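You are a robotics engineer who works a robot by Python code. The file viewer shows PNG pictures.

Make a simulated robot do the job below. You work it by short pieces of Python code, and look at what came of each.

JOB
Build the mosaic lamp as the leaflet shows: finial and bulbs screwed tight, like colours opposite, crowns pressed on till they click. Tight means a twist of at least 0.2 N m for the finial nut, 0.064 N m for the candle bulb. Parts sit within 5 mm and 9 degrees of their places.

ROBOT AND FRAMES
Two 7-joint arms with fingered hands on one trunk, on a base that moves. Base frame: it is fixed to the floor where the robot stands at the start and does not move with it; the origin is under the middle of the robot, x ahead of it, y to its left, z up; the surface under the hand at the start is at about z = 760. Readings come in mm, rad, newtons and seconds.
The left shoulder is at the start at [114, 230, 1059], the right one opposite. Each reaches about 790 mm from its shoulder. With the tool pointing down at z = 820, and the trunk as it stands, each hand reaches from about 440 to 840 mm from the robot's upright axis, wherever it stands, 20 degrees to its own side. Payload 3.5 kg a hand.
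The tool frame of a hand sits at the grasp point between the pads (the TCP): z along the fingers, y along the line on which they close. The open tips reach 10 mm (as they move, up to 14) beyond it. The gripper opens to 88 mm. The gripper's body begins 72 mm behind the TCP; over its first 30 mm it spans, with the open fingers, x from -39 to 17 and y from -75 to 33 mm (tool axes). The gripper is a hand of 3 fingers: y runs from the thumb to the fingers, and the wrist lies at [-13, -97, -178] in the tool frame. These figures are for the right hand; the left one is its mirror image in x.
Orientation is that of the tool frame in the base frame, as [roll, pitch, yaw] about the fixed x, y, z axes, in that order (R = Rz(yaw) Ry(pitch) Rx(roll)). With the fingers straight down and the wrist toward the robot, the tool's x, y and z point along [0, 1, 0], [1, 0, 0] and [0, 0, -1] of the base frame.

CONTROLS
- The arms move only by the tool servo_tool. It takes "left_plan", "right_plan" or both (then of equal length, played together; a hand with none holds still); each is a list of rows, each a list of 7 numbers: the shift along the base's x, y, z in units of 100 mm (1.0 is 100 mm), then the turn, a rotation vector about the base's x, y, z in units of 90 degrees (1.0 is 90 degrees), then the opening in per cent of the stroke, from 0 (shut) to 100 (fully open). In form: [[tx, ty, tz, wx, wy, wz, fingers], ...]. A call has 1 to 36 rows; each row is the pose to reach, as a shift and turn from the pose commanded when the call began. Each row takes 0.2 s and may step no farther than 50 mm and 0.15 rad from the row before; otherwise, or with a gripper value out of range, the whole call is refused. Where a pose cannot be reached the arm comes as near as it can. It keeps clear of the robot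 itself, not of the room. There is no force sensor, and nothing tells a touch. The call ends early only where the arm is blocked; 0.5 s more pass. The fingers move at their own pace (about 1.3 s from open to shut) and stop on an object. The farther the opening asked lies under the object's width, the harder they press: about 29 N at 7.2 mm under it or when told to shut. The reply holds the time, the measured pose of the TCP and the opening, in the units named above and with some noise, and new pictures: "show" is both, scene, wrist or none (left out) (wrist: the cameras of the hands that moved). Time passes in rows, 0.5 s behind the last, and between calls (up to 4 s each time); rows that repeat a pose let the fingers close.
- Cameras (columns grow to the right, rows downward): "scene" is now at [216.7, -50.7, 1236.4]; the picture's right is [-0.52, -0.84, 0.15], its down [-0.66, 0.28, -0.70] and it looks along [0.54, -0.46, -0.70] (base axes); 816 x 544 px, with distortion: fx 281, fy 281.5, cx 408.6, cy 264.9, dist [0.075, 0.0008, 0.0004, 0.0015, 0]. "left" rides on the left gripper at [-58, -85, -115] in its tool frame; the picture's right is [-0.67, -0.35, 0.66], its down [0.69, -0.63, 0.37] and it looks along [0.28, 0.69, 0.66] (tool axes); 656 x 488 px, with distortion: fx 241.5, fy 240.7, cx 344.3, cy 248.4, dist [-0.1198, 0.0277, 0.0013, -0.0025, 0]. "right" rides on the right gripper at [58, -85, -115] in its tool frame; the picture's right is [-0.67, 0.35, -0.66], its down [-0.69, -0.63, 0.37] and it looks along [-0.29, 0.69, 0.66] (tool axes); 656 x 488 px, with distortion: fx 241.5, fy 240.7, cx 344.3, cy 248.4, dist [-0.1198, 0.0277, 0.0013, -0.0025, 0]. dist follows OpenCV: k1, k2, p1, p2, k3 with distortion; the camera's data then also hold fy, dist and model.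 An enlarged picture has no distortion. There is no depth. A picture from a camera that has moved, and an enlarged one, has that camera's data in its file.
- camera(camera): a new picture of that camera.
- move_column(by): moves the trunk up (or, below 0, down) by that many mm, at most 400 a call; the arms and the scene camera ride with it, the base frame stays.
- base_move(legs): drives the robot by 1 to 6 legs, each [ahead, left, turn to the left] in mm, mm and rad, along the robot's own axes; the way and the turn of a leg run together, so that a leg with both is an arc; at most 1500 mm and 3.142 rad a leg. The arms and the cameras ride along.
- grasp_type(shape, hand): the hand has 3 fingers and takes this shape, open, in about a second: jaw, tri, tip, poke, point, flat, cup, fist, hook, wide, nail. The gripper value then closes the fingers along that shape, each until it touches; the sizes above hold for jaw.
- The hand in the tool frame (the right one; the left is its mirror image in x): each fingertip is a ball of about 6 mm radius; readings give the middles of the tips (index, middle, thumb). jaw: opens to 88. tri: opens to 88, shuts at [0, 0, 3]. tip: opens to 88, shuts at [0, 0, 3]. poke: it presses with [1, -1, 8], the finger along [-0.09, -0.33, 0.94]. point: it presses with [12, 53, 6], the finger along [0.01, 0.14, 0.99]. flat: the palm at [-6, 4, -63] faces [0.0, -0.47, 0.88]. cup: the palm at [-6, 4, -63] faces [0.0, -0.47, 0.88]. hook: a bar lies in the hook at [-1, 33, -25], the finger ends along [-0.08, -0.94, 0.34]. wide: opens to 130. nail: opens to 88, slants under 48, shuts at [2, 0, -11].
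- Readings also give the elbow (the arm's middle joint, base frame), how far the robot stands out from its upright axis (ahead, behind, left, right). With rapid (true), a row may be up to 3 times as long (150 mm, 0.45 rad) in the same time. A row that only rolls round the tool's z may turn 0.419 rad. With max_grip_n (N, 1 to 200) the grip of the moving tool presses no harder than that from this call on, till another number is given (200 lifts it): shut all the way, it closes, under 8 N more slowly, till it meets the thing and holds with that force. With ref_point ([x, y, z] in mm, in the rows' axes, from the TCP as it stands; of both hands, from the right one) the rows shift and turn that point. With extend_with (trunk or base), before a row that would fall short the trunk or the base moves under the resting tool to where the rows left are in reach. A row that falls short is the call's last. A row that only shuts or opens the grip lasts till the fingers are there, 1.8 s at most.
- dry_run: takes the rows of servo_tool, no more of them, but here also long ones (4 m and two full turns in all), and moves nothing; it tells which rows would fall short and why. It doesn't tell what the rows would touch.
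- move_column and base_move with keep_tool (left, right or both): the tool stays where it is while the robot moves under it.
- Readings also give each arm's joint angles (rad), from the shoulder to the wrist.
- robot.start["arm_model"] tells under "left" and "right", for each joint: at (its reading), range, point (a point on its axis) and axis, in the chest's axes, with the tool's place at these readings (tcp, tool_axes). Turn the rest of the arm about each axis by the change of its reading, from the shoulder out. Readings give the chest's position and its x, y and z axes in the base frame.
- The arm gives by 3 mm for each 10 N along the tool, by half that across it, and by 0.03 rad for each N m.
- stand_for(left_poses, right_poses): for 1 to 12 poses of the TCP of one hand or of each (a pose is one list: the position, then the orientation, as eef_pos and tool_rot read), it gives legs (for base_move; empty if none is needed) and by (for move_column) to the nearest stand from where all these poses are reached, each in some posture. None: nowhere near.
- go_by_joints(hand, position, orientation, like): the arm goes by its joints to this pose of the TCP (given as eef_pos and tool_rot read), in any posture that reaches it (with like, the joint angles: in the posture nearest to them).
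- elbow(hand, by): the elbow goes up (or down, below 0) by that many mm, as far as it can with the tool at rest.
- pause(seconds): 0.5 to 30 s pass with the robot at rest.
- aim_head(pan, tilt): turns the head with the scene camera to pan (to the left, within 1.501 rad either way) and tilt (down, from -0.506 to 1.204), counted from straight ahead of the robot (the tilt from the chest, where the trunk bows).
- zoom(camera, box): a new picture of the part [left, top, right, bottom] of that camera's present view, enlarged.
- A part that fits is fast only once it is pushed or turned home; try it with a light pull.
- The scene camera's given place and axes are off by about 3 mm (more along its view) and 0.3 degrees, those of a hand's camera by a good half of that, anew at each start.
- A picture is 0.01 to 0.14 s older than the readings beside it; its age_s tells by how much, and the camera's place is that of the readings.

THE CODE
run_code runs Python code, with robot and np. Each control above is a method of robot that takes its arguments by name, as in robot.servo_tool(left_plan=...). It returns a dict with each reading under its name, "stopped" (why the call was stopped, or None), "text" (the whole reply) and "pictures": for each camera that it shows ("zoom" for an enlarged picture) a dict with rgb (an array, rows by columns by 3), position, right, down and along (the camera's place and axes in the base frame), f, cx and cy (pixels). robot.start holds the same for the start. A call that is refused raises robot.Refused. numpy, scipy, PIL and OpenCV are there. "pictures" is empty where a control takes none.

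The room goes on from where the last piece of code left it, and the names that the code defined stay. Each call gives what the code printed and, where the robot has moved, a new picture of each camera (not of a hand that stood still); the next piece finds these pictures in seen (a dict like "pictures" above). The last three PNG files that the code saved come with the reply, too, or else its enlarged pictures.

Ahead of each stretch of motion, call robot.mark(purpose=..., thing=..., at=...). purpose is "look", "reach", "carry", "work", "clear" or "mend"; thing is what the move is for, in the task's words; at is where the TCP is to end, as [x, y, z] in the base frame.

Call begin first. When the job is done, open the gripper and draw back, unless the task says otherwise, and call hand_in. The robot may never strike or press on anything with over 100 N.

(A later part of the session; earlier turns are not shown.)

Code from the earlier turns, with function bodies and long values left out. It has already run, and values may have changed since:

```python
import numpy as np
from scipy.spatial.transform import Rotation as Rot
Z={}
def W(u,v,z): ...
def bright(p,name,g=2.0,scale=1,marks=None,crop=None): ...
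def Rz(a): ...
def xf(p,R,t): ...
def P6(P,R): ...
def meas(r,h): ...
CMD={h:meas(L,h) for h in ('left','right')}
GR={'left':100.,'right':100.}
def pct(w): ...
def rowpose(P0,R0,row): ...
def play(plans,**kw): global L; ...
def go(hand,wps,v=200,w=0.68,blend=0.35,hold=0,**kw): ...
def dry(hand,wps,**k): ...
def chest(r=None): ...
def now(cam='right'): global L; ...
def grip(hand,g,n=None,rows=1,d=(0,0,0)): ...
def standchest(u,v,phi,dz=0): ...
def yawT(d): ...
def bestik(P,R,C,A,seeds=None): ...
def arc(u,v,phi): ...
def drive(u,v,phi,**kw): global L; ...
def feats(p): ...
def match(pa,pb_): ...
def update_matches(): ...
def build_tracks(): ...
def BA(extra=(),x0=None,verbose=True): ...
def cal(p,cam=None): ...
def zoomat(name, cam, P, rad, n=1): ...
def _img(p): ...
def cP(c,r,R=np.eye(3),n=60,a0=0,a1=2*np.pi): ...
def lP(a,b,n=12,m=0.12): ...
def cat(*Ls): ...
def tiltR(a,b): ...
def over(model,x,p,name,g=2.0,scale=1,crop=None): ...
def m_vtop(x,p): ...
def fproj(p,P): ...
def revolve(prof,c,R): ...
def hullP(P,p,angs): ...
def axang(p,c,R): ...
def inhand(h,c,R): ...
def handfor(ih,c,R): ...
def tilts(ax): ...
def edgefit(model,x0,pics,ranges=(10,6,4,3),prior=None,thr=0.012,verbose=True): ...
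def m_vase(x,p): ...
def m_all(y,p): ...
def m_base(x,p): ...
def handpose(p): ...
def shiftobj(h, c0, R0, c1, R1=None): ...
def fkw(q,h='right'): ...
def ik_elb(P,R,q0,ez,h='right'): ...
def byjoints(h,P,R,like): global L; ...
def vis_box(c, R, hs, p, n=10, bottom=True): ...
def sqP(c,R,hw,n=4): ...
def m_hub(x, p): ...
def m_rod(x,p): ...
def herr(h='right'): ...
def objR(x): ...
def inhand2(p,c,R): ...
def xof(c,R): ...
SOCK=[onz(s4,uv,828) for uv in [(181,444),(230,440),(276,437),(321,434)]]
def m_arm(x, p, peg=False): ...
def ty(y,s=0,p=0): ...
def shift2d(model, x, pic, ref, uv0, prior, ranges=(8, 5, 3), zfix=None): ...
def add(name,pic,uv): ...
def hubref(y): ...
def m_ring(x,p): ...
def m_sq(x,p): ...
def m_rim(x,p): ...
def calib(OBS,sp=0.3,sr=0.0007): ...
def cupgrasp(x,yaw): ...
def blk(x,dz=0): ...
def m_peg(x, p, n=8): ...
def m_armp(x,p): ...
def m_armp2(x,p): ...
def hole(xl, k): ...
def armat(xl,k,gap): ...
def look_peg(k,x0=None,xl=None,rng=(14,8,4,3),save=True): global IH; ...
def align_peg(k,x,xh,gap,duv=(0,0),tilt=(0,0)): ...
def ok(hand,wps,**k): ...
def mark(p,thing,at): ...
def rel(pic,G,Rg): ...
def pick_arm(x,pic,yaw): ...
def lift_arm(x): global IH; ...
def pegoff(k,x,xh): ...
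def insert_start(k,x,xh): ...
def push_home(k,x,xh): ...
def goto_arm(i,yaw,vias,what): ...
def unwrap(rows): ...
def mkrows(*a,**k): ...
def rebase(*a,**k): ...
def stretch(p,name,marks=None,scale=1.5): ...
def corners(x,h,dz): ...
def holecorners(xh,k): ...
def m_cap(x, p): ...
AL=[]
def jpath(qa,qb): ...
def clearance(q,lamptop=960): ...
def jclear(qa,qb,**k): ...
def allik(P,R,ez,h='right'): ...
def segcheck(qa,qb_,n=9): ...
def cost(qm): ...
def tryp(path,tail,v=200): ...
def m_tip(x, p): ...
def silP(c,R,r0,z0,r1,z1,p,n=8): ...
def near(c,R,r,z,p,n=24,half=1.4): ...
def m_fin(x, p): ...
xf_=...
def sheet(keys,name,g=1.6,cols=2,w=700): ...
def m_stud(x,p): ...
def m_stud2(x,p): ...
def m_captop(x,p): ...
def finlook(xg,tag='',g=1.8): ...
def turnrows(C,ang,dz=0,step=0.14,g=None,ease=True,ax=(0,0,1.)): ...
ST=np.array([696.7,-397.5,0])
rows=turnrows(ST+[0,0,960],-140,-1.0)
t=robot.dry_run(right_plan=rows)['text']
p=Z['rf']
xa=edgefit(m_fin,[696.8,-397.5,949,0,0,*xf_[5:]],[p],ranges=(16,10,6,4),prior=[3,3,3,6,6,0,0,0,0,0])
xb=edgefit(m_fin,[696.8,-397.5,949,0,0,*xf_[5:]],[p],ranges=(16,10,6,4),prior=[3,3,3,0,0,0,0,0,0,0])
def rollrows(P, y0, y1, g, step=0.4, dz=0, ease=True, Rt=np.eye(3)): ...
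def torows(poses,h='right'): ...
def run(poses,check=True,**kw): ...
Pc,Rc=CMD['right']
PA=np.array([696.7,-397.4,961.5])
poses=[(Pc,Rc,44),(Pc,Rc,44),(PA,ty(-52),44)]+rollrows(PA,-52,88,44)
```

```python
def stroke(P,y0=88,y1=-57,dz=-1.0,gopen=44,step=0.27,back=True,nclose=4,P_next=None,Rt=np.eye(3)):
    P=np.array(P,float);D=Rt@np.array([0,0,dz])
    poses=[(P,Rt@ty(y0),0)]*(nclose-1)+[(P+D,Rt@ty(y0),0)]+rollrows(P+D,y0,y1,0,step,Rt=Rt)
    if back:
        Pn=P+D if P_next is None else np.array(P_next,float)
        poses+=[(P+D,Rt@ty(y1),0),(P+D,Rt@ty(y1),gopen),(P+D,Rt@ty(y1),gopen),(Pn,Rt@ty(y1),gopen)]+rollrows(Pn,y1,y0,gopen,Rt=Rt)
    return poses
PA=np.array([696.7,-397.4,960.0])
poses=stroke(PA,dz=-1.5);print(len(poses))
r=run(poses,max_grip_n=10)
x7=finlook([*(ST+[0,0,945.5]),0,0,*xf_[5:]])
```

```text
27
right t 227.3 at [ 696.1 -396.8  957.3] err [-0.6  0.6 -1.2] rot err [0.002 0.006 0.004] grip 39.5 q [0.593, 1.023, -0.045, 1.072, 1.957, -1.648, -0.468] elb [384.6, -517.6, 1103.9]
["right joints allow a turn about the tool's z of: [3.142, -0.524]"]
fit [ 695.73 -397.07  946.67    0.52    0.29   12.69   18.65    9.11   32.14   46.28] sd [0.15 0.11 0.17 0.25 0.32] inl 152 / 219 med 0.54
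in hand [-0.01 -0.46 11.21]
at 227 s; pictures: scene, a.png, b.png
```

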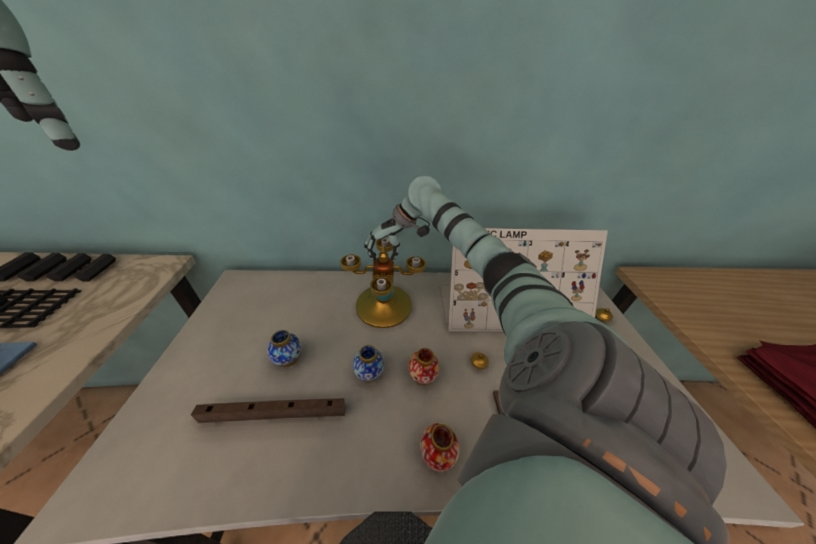

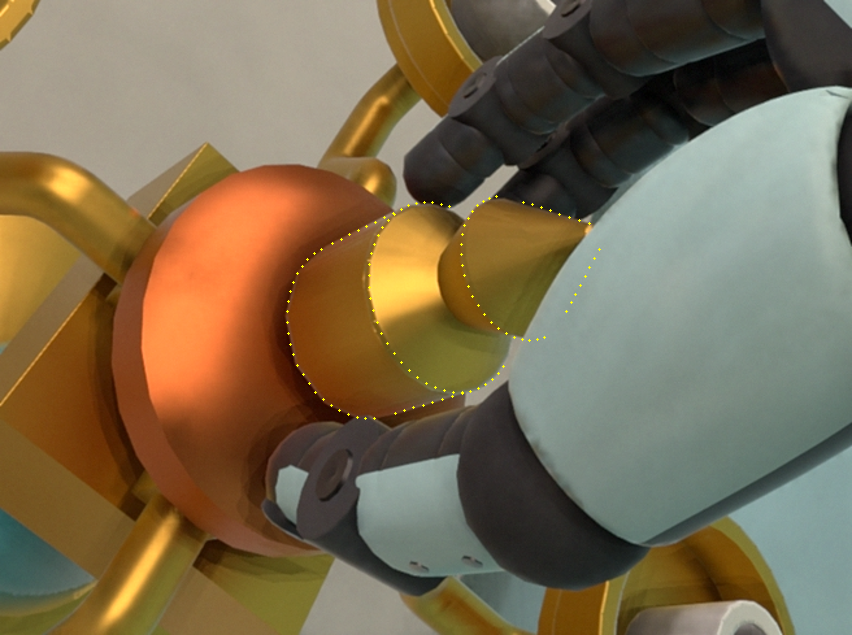

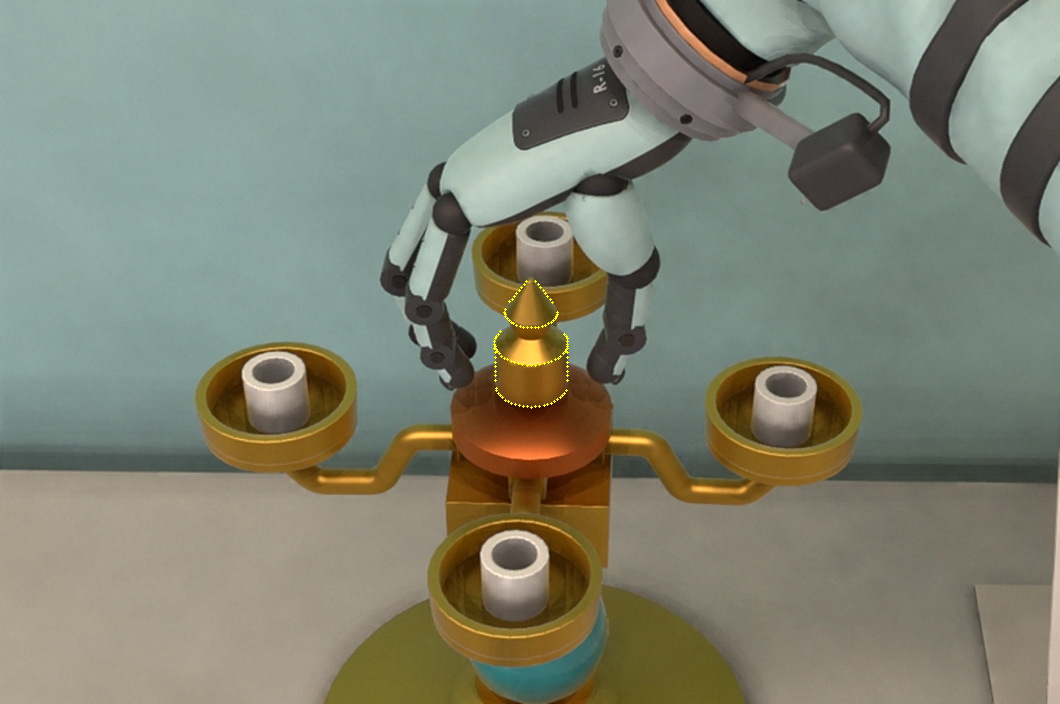

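```python
def m_joint(x,p):
    c=np.array(x[:3]);I=np.eye(3)
    return cat(near(c,I,29.1,0,p,50,1.45),near(c,I,29.1,x[3],p,40,1.2),m_fin([x[0]+x[5],x[1]+x[6],x[2]+x[4],0,0,*xf_[5:]],p))
HIST=[]
def gap(p,s,show=True):
    out=[]
    for q in (p,s):
        x=edgefit(m_joint,[696.3,-397.4,927,5.0,HIST[-1][0] if HIST else 19,0,0],[q],ranges=(14,8,5,3),prior=[3,3,0.8,2,2,0,0],verbose=True);out.append(x)
    HIST.append((out[0][4],out[1][4],p,s))
    if show: over(m_joint,out[0],p,'a.png',2.0,1.3);over(m_joint,out[1],s,'b.png',1.8,2.4,crop=(300,180,520,400))
    return out
o=gap(Z['rf'],Z['sf'])
```

```text
fit [ 696.33 -396.74  926.7     0.08   19.06    0.      0.  ] sd [0.18 0.13 0.46 0.24 0.26] inl 140 / 192 med 0.5
fit [ 696.51 -397.34  926.98    0.16   19.32    0.      0.  ] sd [0.81 0.32 0.75 0.33 0.29] inl 184 / 204 med 0.28
at 227 s; pictures: a.png, b.png
```

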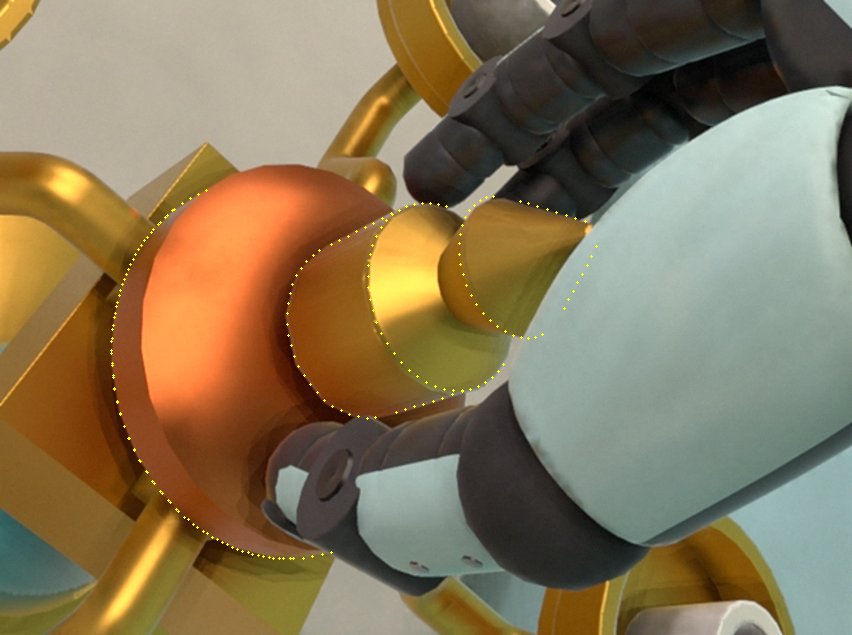

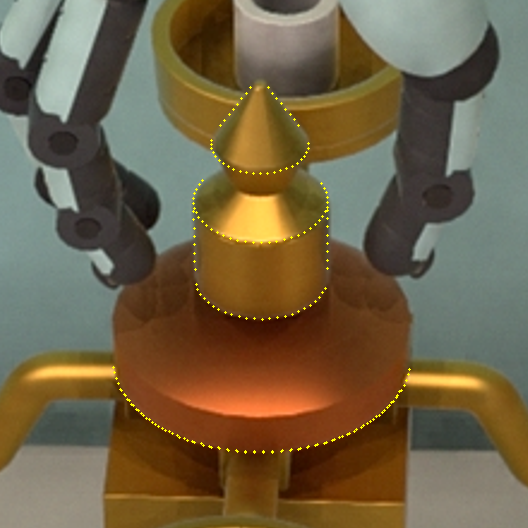

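```python
def gap(p=None,s=None,show=True):
    if p is None: p=zoomat('rf','right',ST+[0,0,950],40);s=zoomat('sf','scene',ST+[0,0,950],40)
    out=[]
    for q in (p,s):
        x=edgefit(m_joint,[696.3,-397.2,927,8.9,HIST[-1][0] if HIST else 19,0,0],[q],ranges=(12,8,5,3),prior=[3,3,0.3,0,2,0,0],verbose=True);out.append(x)
    HIST.append((out[0][4],out[1][4],p,s))
    if show: over(m_joint,out[0],p,'a.png',2.0,1.3);over(m_joint,out[1],s,'b.png',1.8,1.3)
    return out
p0,s0=HIST[-1][2:];HIST.clear();gap(p0,s0,False)
PA=np.array([696.6,-397.4,959.5])
r=run(stroke(PA,dz=-2.2,P_next=PA-[0,0,0.4]),max_grip_n=10)
o=gap()
```

```text
fit [ 696.29 -396.77  926.96    8.9    18.86    0.      0.  ] sd [0.11 0.09 0.26 0.17] inl 141 / 192 med 0.55
fit [ 696.58 -397.37  927.      8.9    19.24    0.      0.  ] sd [0.36 0.17 0.3  0.24] inl 180 / 202 med 0.26
right t 234.1 at [ 696.6 -398.1  958.7] err [ 0.  -0.7 -0.4] rot err [0.001 0.002 0.002] grip 38.4 q [0.588, 1.025, -0.044, 1.08, 1.955, -1.641, -0.466] elb [378.6, -520.9, 1104.3]
["right joints allow a turn about the tool's z of: [3.142, -0.524]"]
fit [ 696.91 -397.1   926.92    8.9    18.33    0.      0.  ] sd [0.11 0.09 0.26 0.16] inl 131 / 191 med 0.58
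fit [ 696.55 -397.45  927.      8.9    18.83    0.      0.  ] sd [0.36 0.17 0.3  0.24] inl 178 / 203 med 0.33
at 234 s; pictures: scene, a.png, b.png
```

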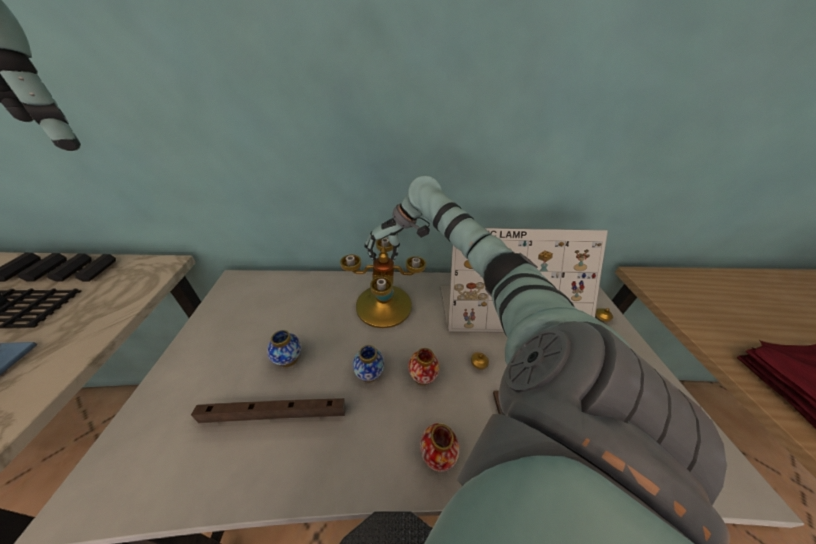

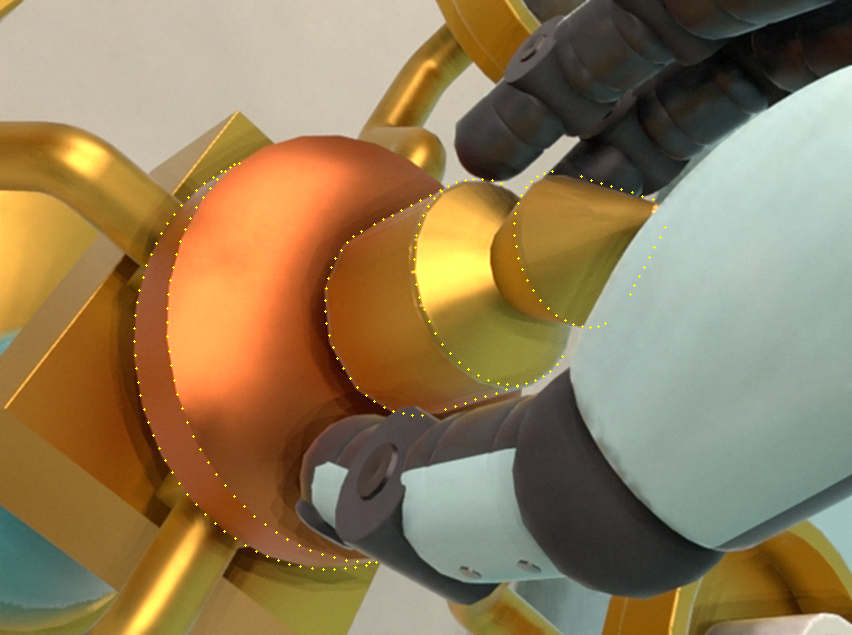

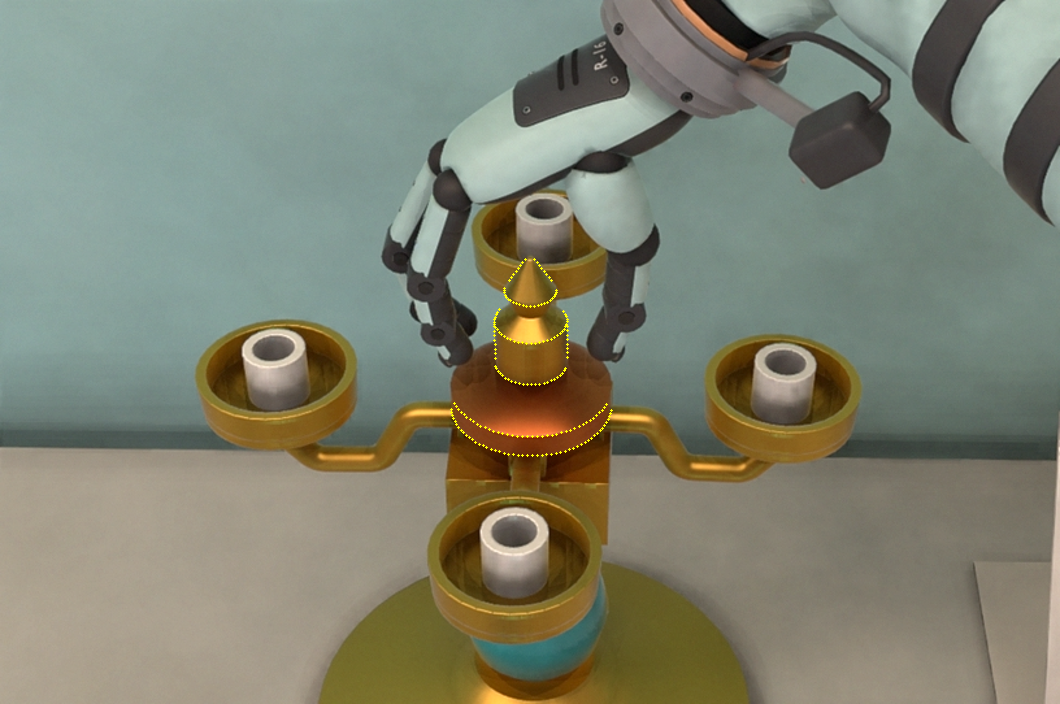

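```python
def stroke2(P,ys,y1,y2,dz,gopen=44,step=0.27,P_next=None,nclose=4,Rt=np.eye(3)):
    P=np.array(P,float);D=Rt@np.array([0,0,dz]);Pn=P if P_next is None else np.array(P_next,float)
    poses=[(P,Rt@ty(ys),0)]*(nclose-1)+[(P+D,Rt@ty(ys),0)]+rollrows(P+D,ys,y1,0,step,Rt=Rt)
    poses+=[(P+D,Rt@ty(y1),0),(P+D,Rt@ty(y1),gopen),(P+D,Rt@ty(y1),gopen),(Pn,Rt@ty(y1),gopen)]+rollrows(Pn,y1,y2,gopen,Rt=Rt)
    return poses
def lampyaw(s):
    # sockets in a scene picture -> turn of the lamp
    def m(x,p):
        out=[]
        for k in (1,2,3):
            c=SOCK[k]-np.array([696.5,-397.1,0]);c=Rz(np.radians(x[2]))@c+[x[0],x[1],0]
            out+= [cP(c,11.0,np.eye(3),24),cP(c,7.3,np.eye(3),20),cP(c-[0,0,9.3],27.8,np.eye(3),40)]
        return cat(*out)
    return edgefit(m,[696.5,-397.1,0],[s],ranges=(14,8,5,3),prior=[5,5,5])
SOCK=[W(885.3,-105.9,949),W(797.1,-12.5,949),W(703.9,-100.2,949),W(792.1,-193.8,949)]
print(AL[0]);lampyaw(HIST[-1][3])
ycur=88
for k in range(2):
    PA=np.array([696.6,-397.4,959.0-0.5*k])
    r=run(stroke2(PA,ycur,-68,94,-1.5,P_next=PA-[0,0,0.5]),max_grip_n=10)
    if r is None or r['stopped']: break
    ycur=94;o=gap();lampyaw(HIST[-1][3])
    if HIST[-2][1]-HIST[-1][1]<0.25: break
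```

```text
[ 778.90399703 -433.89848806  948.8294705     0.43050041    1.14438784  156.06919305   -9.27485101   27.80604895   24.84086132   10.98959006    7.32572749   70.14255474  -24.02479812    6.16447741
   11.97995821   13.23326451]
fit [ 700.15 -398.69    0.48] sd [0.21 0.2  0.14] inl 61 / 205 med 1.65
right t 242.1 at [ 696.1 -397.9  958.3] err [-0.5 -0.5 -0.2] rot err [ 0.007 -0.001  0.002] grip 38.6 q [0.635, 0.981, 0.003, 1.002, 1.976, -1.766, -0.55] elb [389.3, -509.6, 1103.8]
["right joints allow a turn about the tool's z of: [3.316, -0.524]"]
fit [ 696.67 -397.35  927.02    8.9    18.26    0.      0.  ] sd [0.11 0.1  0.26 0.16] inl 133 / 191 med 0.52
fit [ 696.67 -397.34  927.      8.9    18.47    0.      0.  ] sd [0.36 0.17 0.3  0.24] inl 175 / 204 med 0.26
fit [ 697.05 -397.21   -0.  ] sd [0.14 0.12 0.09] inl 197 / 252 med 0.47
right t 250.0 at [ 696.2 -395.9  958.3] err [-0.4  1.5  0.3] rot err [ 0.004 -0.     0.002] grip 37.6 q [0.637, 0.962, 0.037, 1.0, 1.951, -1.796, -0.541] elb [392.6, -502.0, 1100.4]
["right joints allow a turn about the tool's z of: [3.316, -0.524]"]
fit [ 697.21 -397.93  927.09    8.9    18.02    0.      0.  ] sd [0.11 0.09 0.26 0.16] inl 139 / 189 med 0.62
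fit [ 696.62 -397.4   927.      8.9    18.      0.      0.  ] sd [0.36 0.17 0.3  0.24] inl 175 / 203 med 0.29
fit [ 696.97 -397.33    0.01] sd [0.14 0.12 0.09] inl 196 / 250 med 0.44
at 250 s; pictures: scene, right, a.png, b.png
```

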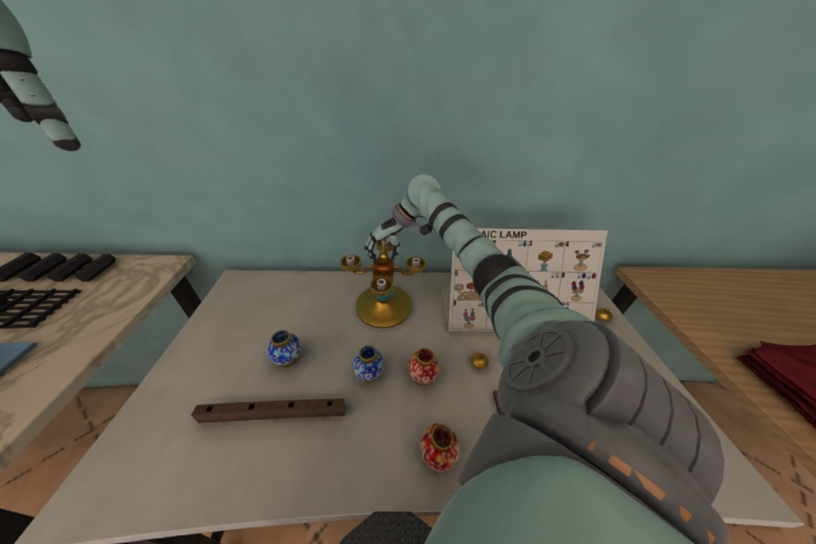

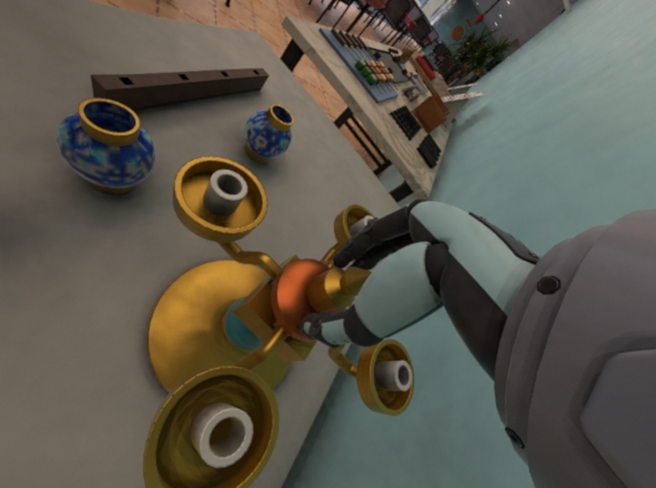

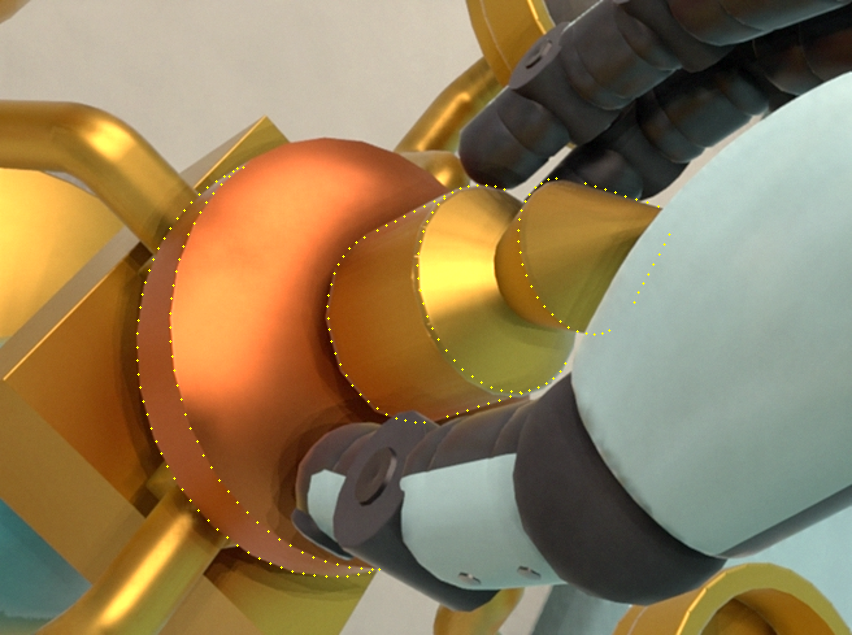

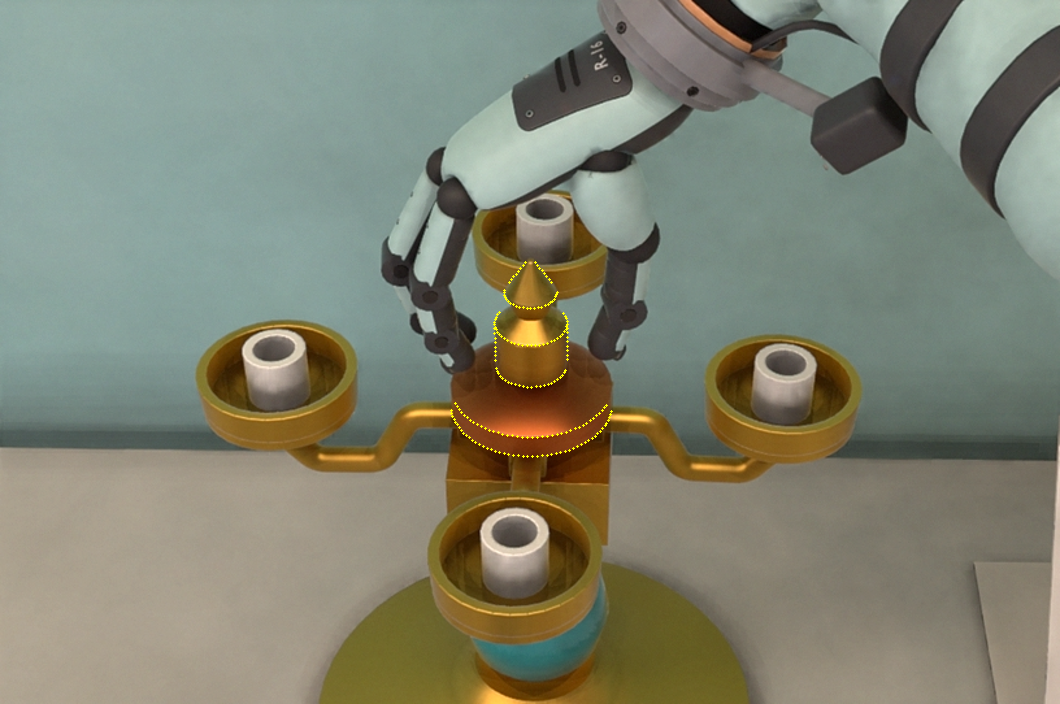

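```python
for k in range(2):
    PA=np.array([696.6,-397.4,927+HIST[-1][1]+13.2])
    r=run(stroke2(PA,94,-68,94,-1.3,P_next=PA-[0,0,0.45]),max_grip_n=10)
    if r is None or r['stopped']: break
    o=gap();ly=lampyaw(HIST[-1][3])
    if HIST[-2][1]-HIST[-1][1]<0.25 or abs(ly[2])>1: break
```

```text
right t 258.0 at [ 696.5 -395.8  957.8] err [-0.1  1.6  0. ] rot err [ 0.006 -0.001  0.005] grip 37.6 q [0.637, 0.946, 0.068, 0.998, 1.934, -1.812, -0.538] elb [389.5, -501.6, 1094.0]
["right joints allow a turn about the tool's z of: [3.316, -0.524]"]
fit [ 697.1  -397.89  926.99    8.9    17.19    0.      0.  ] sd [0.11 0.1  0.26 0.16] inl 132 / 193 med 0.56
fit [ 696.68 -397.37  927.      8.9    17.61    0.      0.  ] sd [0.36 0.17 0.3  0.24] inl 170 / 203 med 0.24
fit [ 697.05 -397.27   -0.02] sd [0.14 0.12 0.09] inl 194 / 251 med 0.48
right t 265.9 at [ 696.5 -396.   958.1] err [-0.1  1.4  0.7] rot err [ 0.005  0.    -0.   ] grip 39.0 q [0.637, 0.93, 0.099, 1.002, 1.913, -1.836, -0.527] elb [390.9, -500.1, 1093.4]
["right joints allow a turn about the tool's z of: [3.316, -0.524]"]
fit [ 697.11 -397.89  926.99    8.9    16.86    0.      0.  ] sd [0.11 0.1  0.26 0.15] inl 141 / 192 med 0.48
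fit [ 696.62 -397.39  927.01    8.9    17.21    0.      0.  ] sd [0.36 0.17 0.3  0.24] inl 170 / 202 med 0.3
fit [ 696.97 -397.26    0.02] sd [0.14 0.13 0.09] inl 193 / 251 med 0.47
at 266 s; pictures: scene, a.png, b.png
```

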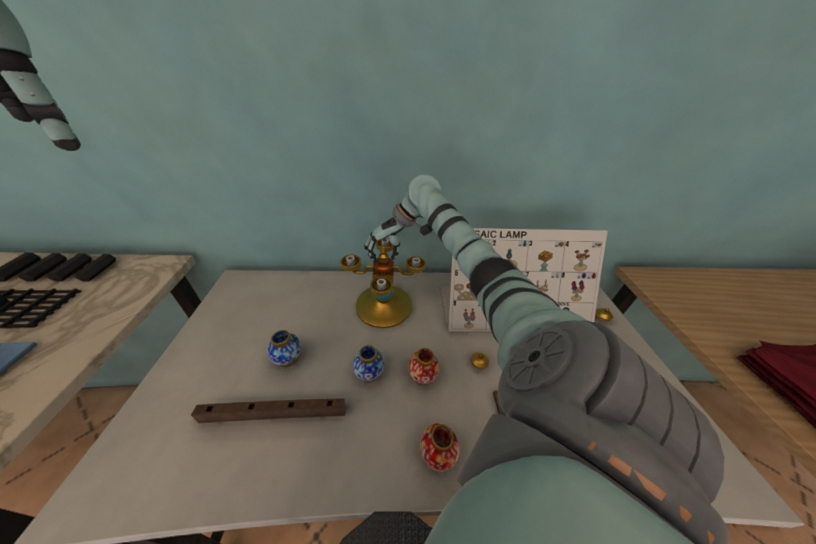

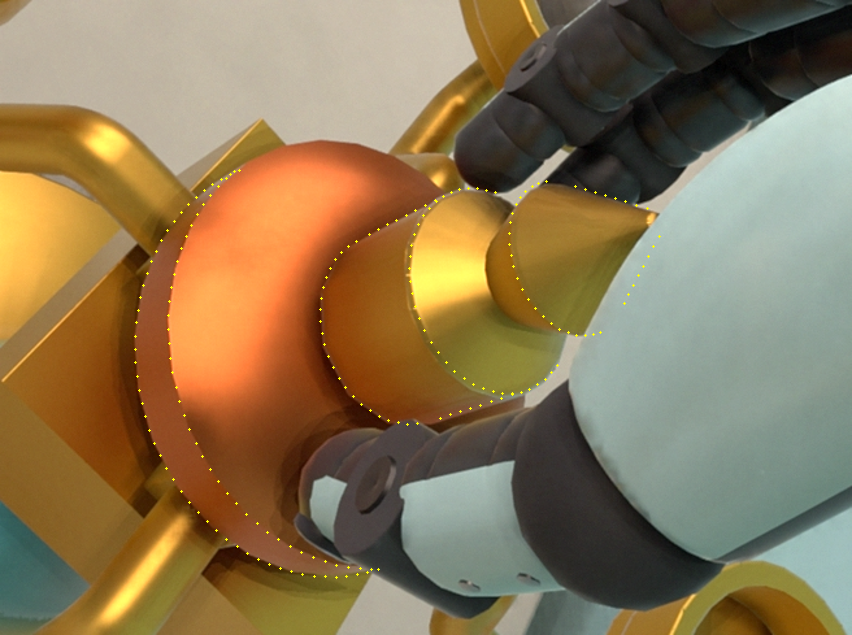

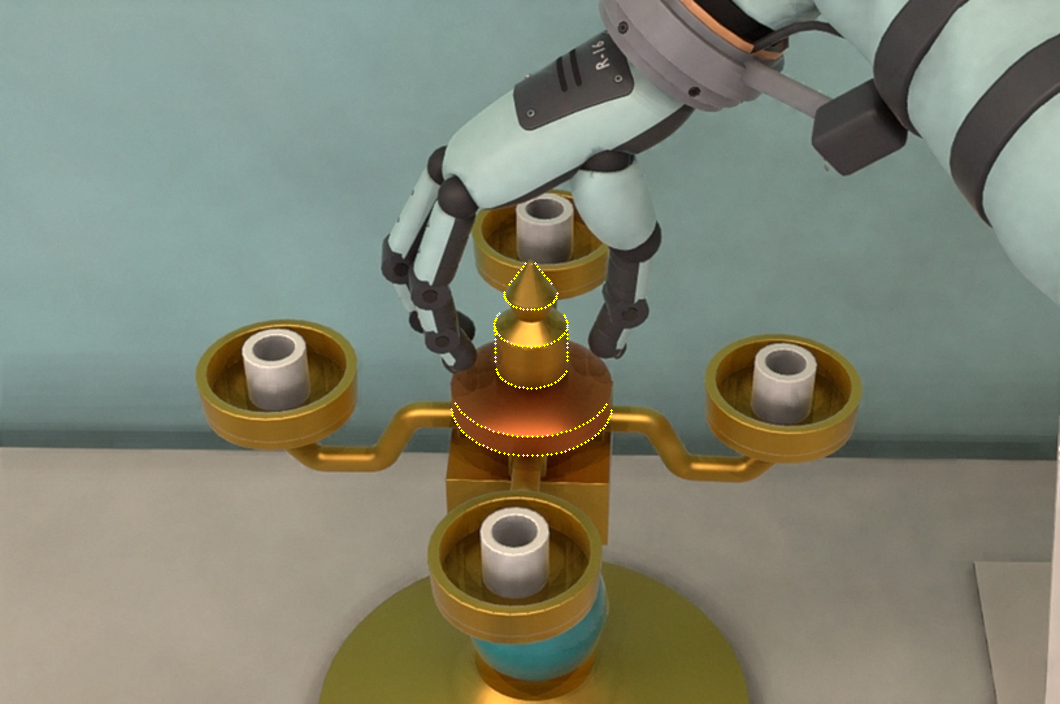

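```python
for k in range(3):
    PA=np.array([696.6,-397.4,927+HIST[-1][1]+13.2])
    r=run(stroke2(PA,94,-68,94,-1.2,P_next=PA-[0,0,0.4]),max_grip_n=8)
    if r is None or r['stopped']: break
    o=gap();ly=lampyaw(HIST[-1][3])
    if HIST[-2][1]-HIST[-1][1]<0.28 or abs(ly[2])>1: break
print([(round(h[0],2),round(h[1],2)) for h in HIST])
```

```text
right t 274.3 at [ 697.7 -396.9  955.9] err [ 1.1  0.5 -1.1] rot err [ 0.006  0.002 -0.   ] grip 37.7 q [0.642, 0.92, 0.115, 0.993, 1.902, -1.85, -0.525] elb [390.1, -498.9, 1092.7]
["right joints allow a turn about the tool's z of: [3.316, -0.524]"]
fit [ 697.02 -397.47  926.97    8.9    16.35    0.      0.  ] sd [0.11 0.1  0.26 0.16] inl 134 / 190 med 0.54
fit [ 696.66 -397.37  927.      8.9    16.77    0.      0.  ] sd [0.36 0.17 0.3  0.24] inl 173 / 202 med 0.28
fit [ 697.03 -397.27   -0.01] sd [0.14 0.12 0.09] inl 196 / 250 med 0.42
right t 282.5 at [ 697.5 -396.6  955.6] err [ 0.9  0.8 -1. ] rot err [0.005 0.004 0.001] grip 39.5 q [0.644, 0.916, 0.12, 0.995, 1.899, -1.857, -0.522] elb [391.4, -494.6, 1089.6]
["right joints allow a turn about the tool's z of: [3.316, -0.349]"]
fit [ 696.79 -396.82  927.      8.9    15.97    0.      0.  ] sd [0.11 0.1  0.26 0.16] inl 136 / 192 med 0.52
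fit [ 696.72 -397.31  927.01    8.9    16.4     0.      0.  ] sd [0.36 0.17 0.3  0.24] inl 175 / 203 med 0.28
fit [ 697.12 -397.21    0.01] sd [0.14 0.13 0.09] inl 196 / 251 med 0.47
right t 290.8 at [ 696.5 -397.7  955.8] err [-0.1 -0.3 -0.4] rot err [0.006 0.    0.001] grip 38.0 q [0.637, 0.909, 0.138, 1.004, 1.89, -1.864, -0.522] elb [388.9, -495.6, 1090.7]
["right joints allow a turn about the tool's z of: [3.316, -0.524]"]
fit [ 697.29 -397.43  927.05    8.9    15.73    0.      0.  ] sd [0.11 0.09 0.26 0.16] inl 141 / 191 med 0.5
fit [ 696.59 -397.42  927.01    8.9    15.94    0.      0.  ] sd [0.36 0.17 0.3  0.24] inl 173 / 202 med 0.33
fit [ 696.91 -397.3     0.  ] sd [0.14 0.12 0.09] inl 190 / 251 med 0.45
[(np.float64(18.86), np.float64(19.24)), (np.float64(18.33), np.float64(18.83)), (np.float64(18.26), np.float64(18.47)), (np.float64(18.02), np.float64(18.0)), (np.float64(17.19), np.float64(17.61)), (np.float64(16.86), np.float64(17.21)), (np.float64(16.35), np.float64(16.77)), (np.float64(15.97), np.float64(16.4)), (np.float64(15.73), np.float64(15.94))]
at 291 s; pictures: scene, a.png, b.png
```

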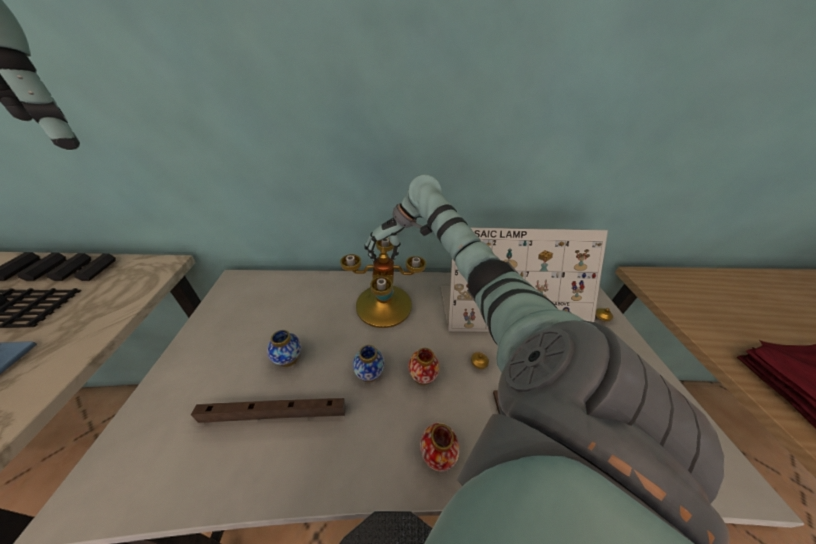

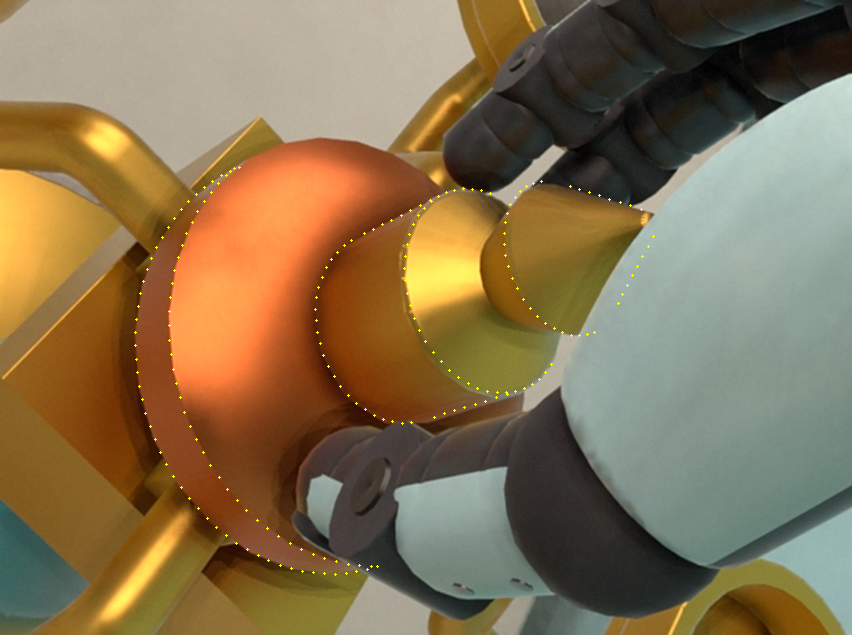

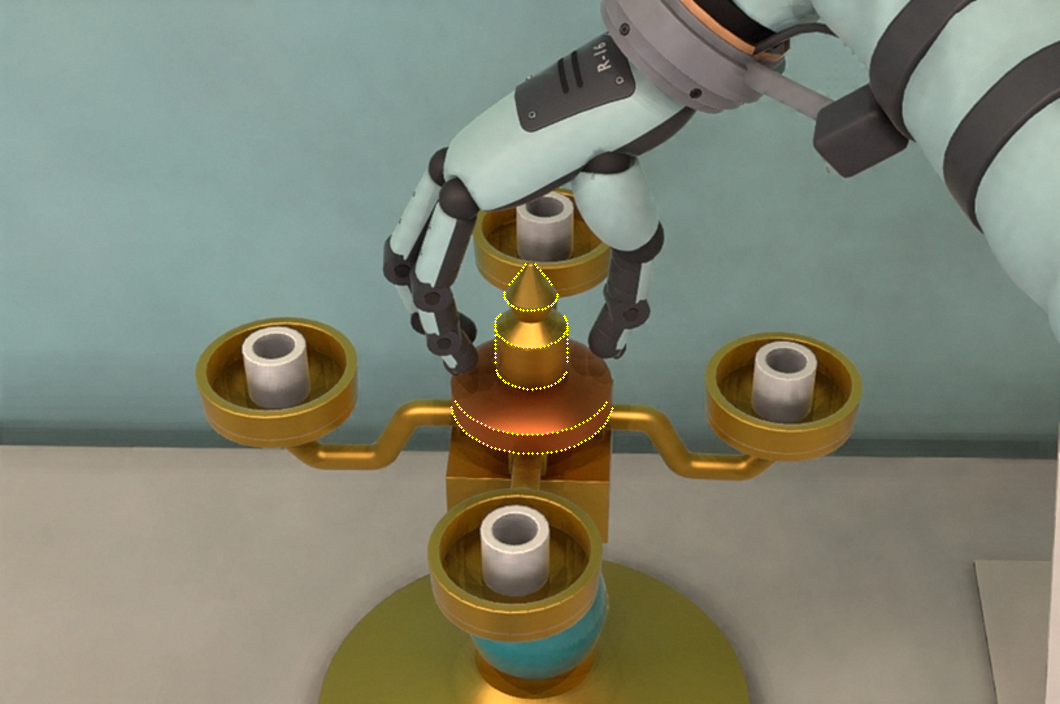

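```python
PA=np.array([696.6,-397.4,956.2])
r=run(stroke2(PA,94,-68,94,-1.0,P_next=PA),max_grip_n=8)
o=gap();ly=lampyaw(HIST[-1][3])
print([(float(round(h[0],2)),float(round(h[1],2))) for h in HIST])
```

```text
right t 299.1 at [ 696.8 -397.2  955.8] err [ 0.2  0.2 -0.4] rot err [0.001 0.006 0.002] grip 38.0 q [0.642, 0.92, 0.11, 0.993, 1.901, -1.848, -0.527] elb [391.3, -496.5, 1094.4]
["right joints allow a turn about the tool's z of: [3.316, -0.524]"]
fit [ 696.44 -396.47  926.89    8.9    15.34    0.      0.  ] sd [0.11 0.1  0.26 0.16] inl 130 / 188 med 0.53
fit [ 696.45 -397.4   927.      8.9    15.74    0.      0.  ] sd [0.36 0.17 0.3  0.24] inl 173 / 203 med 0.27
fit [ 697.84 -397.62   -0.13] sd [0.14 0.13 0.09] inl 177 / 249 med 0.54
[(18.86, 19.24), (18.33, 18.83), (18.26, 18.47), (18.02, 18.0), (17.19, 17.61), (16.86, 17.21), (16.35, 16.77), (15.97, 16.4), (15.73, 15.94), (15.34, 15.74)]
at 299 s; pictures: scene, a.png, b.png
```

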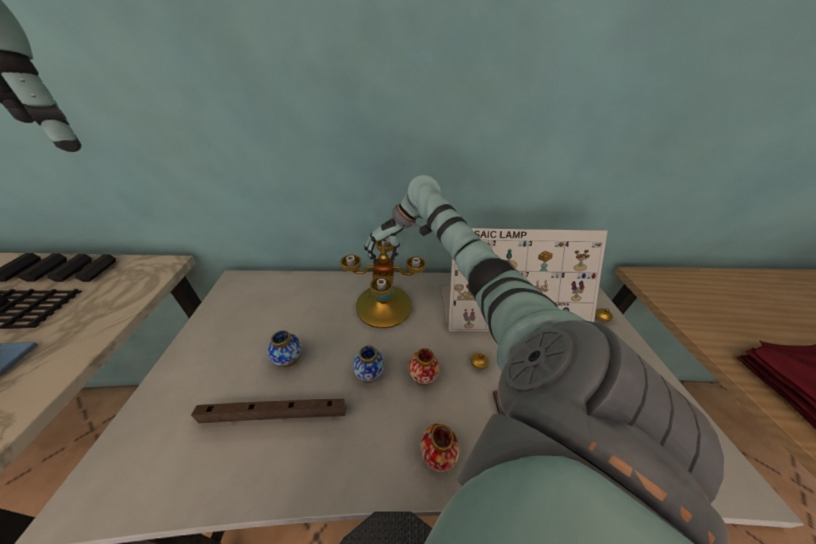

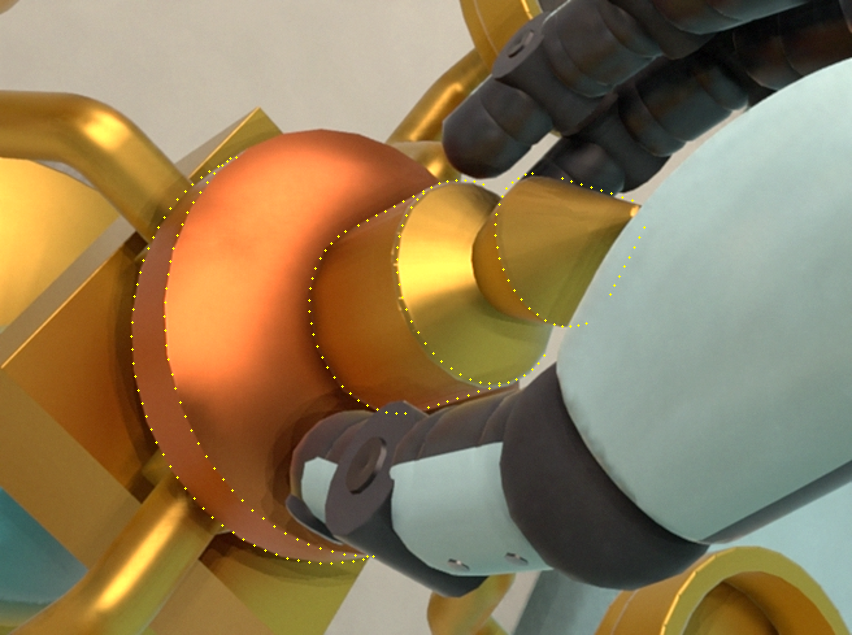

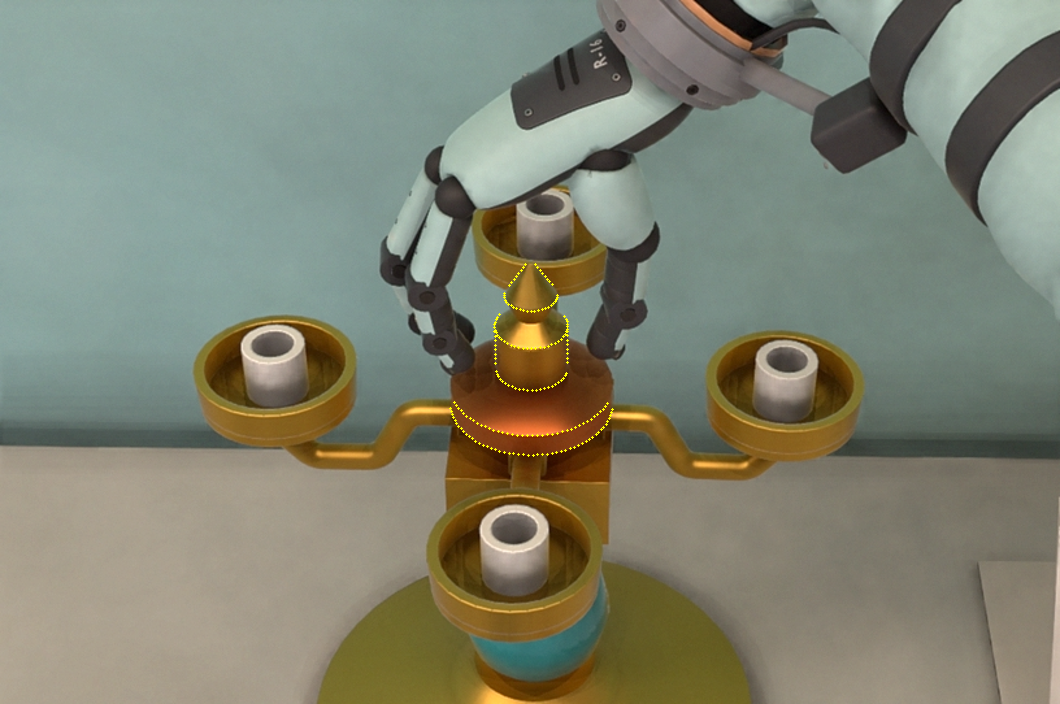

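```python
def snap(tag):
    p=zoomat('rt'+tag,'right',ST+[0,0,950],22);s=zoomat('st'+tag,'scene',ST+[0,0,950],40);return p,s
def rz_err(n=12):
    e=[]
    for i in range(n):
        r=robot.camera(camera='right');p=cal(r['pictures']['right'],'right');P,R=handpose(p)
        e.append([*(P-CMD['right'][0]),*Rot.from_matrix(R@CMD['right'][1].T).as_rotvec()])
    e=np.array(e);return e.mean(0).round(4),e.std(0).round(4)
snap('0');print(rz_err())
PA=np.array([696.6,-397.4,956.0])
r=run([(PA,ty(94),0)]*4+rollrows(PA,94,74,0,0.09),max_grip_n=25);print(r['right_fingertips'])
snap('1');print(rz_err());lampyaw(Z['st1'])
sheet(['rt0','rt1','st0','st1'],'a.png',2.2)
```

```text
(array([-0.9245,  1.0022, -0.1973, -0.0005,  0.0039,  0.004 ]), array([0., 0., 0., 0., 0., 0.]))
right t 301.9 at [ 695.1 -397.8  955.8] err [-1.5 -0.4 -0.2] rot err [0.001 0.003 0.003] grip 16.3 q [0.496, 0.915, 0.15, 1.237, 1.688, -1.634, -0.195] elb [365.9, -515.0, 1071.3]
["right joints allow a turn about the tool's z of: [2.967, -0.698]"]
[[6.5, 14.9, 3.3], [-10.2, 12.4, 2.7], [-2.8, -13.6, 2.3]]
(array([-0.9021, -0.6539, -0.1868,  0.0001,  0.0025,  0.0039]), array([0., 0., 0., 0., 0., 0.]))
fit [ 697.04 -397.35   -0.31] sd [0.14 0.13 0.09] inl 186 / 248 med 0.54
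at 302 s; pictures: scene, right, a.png
```

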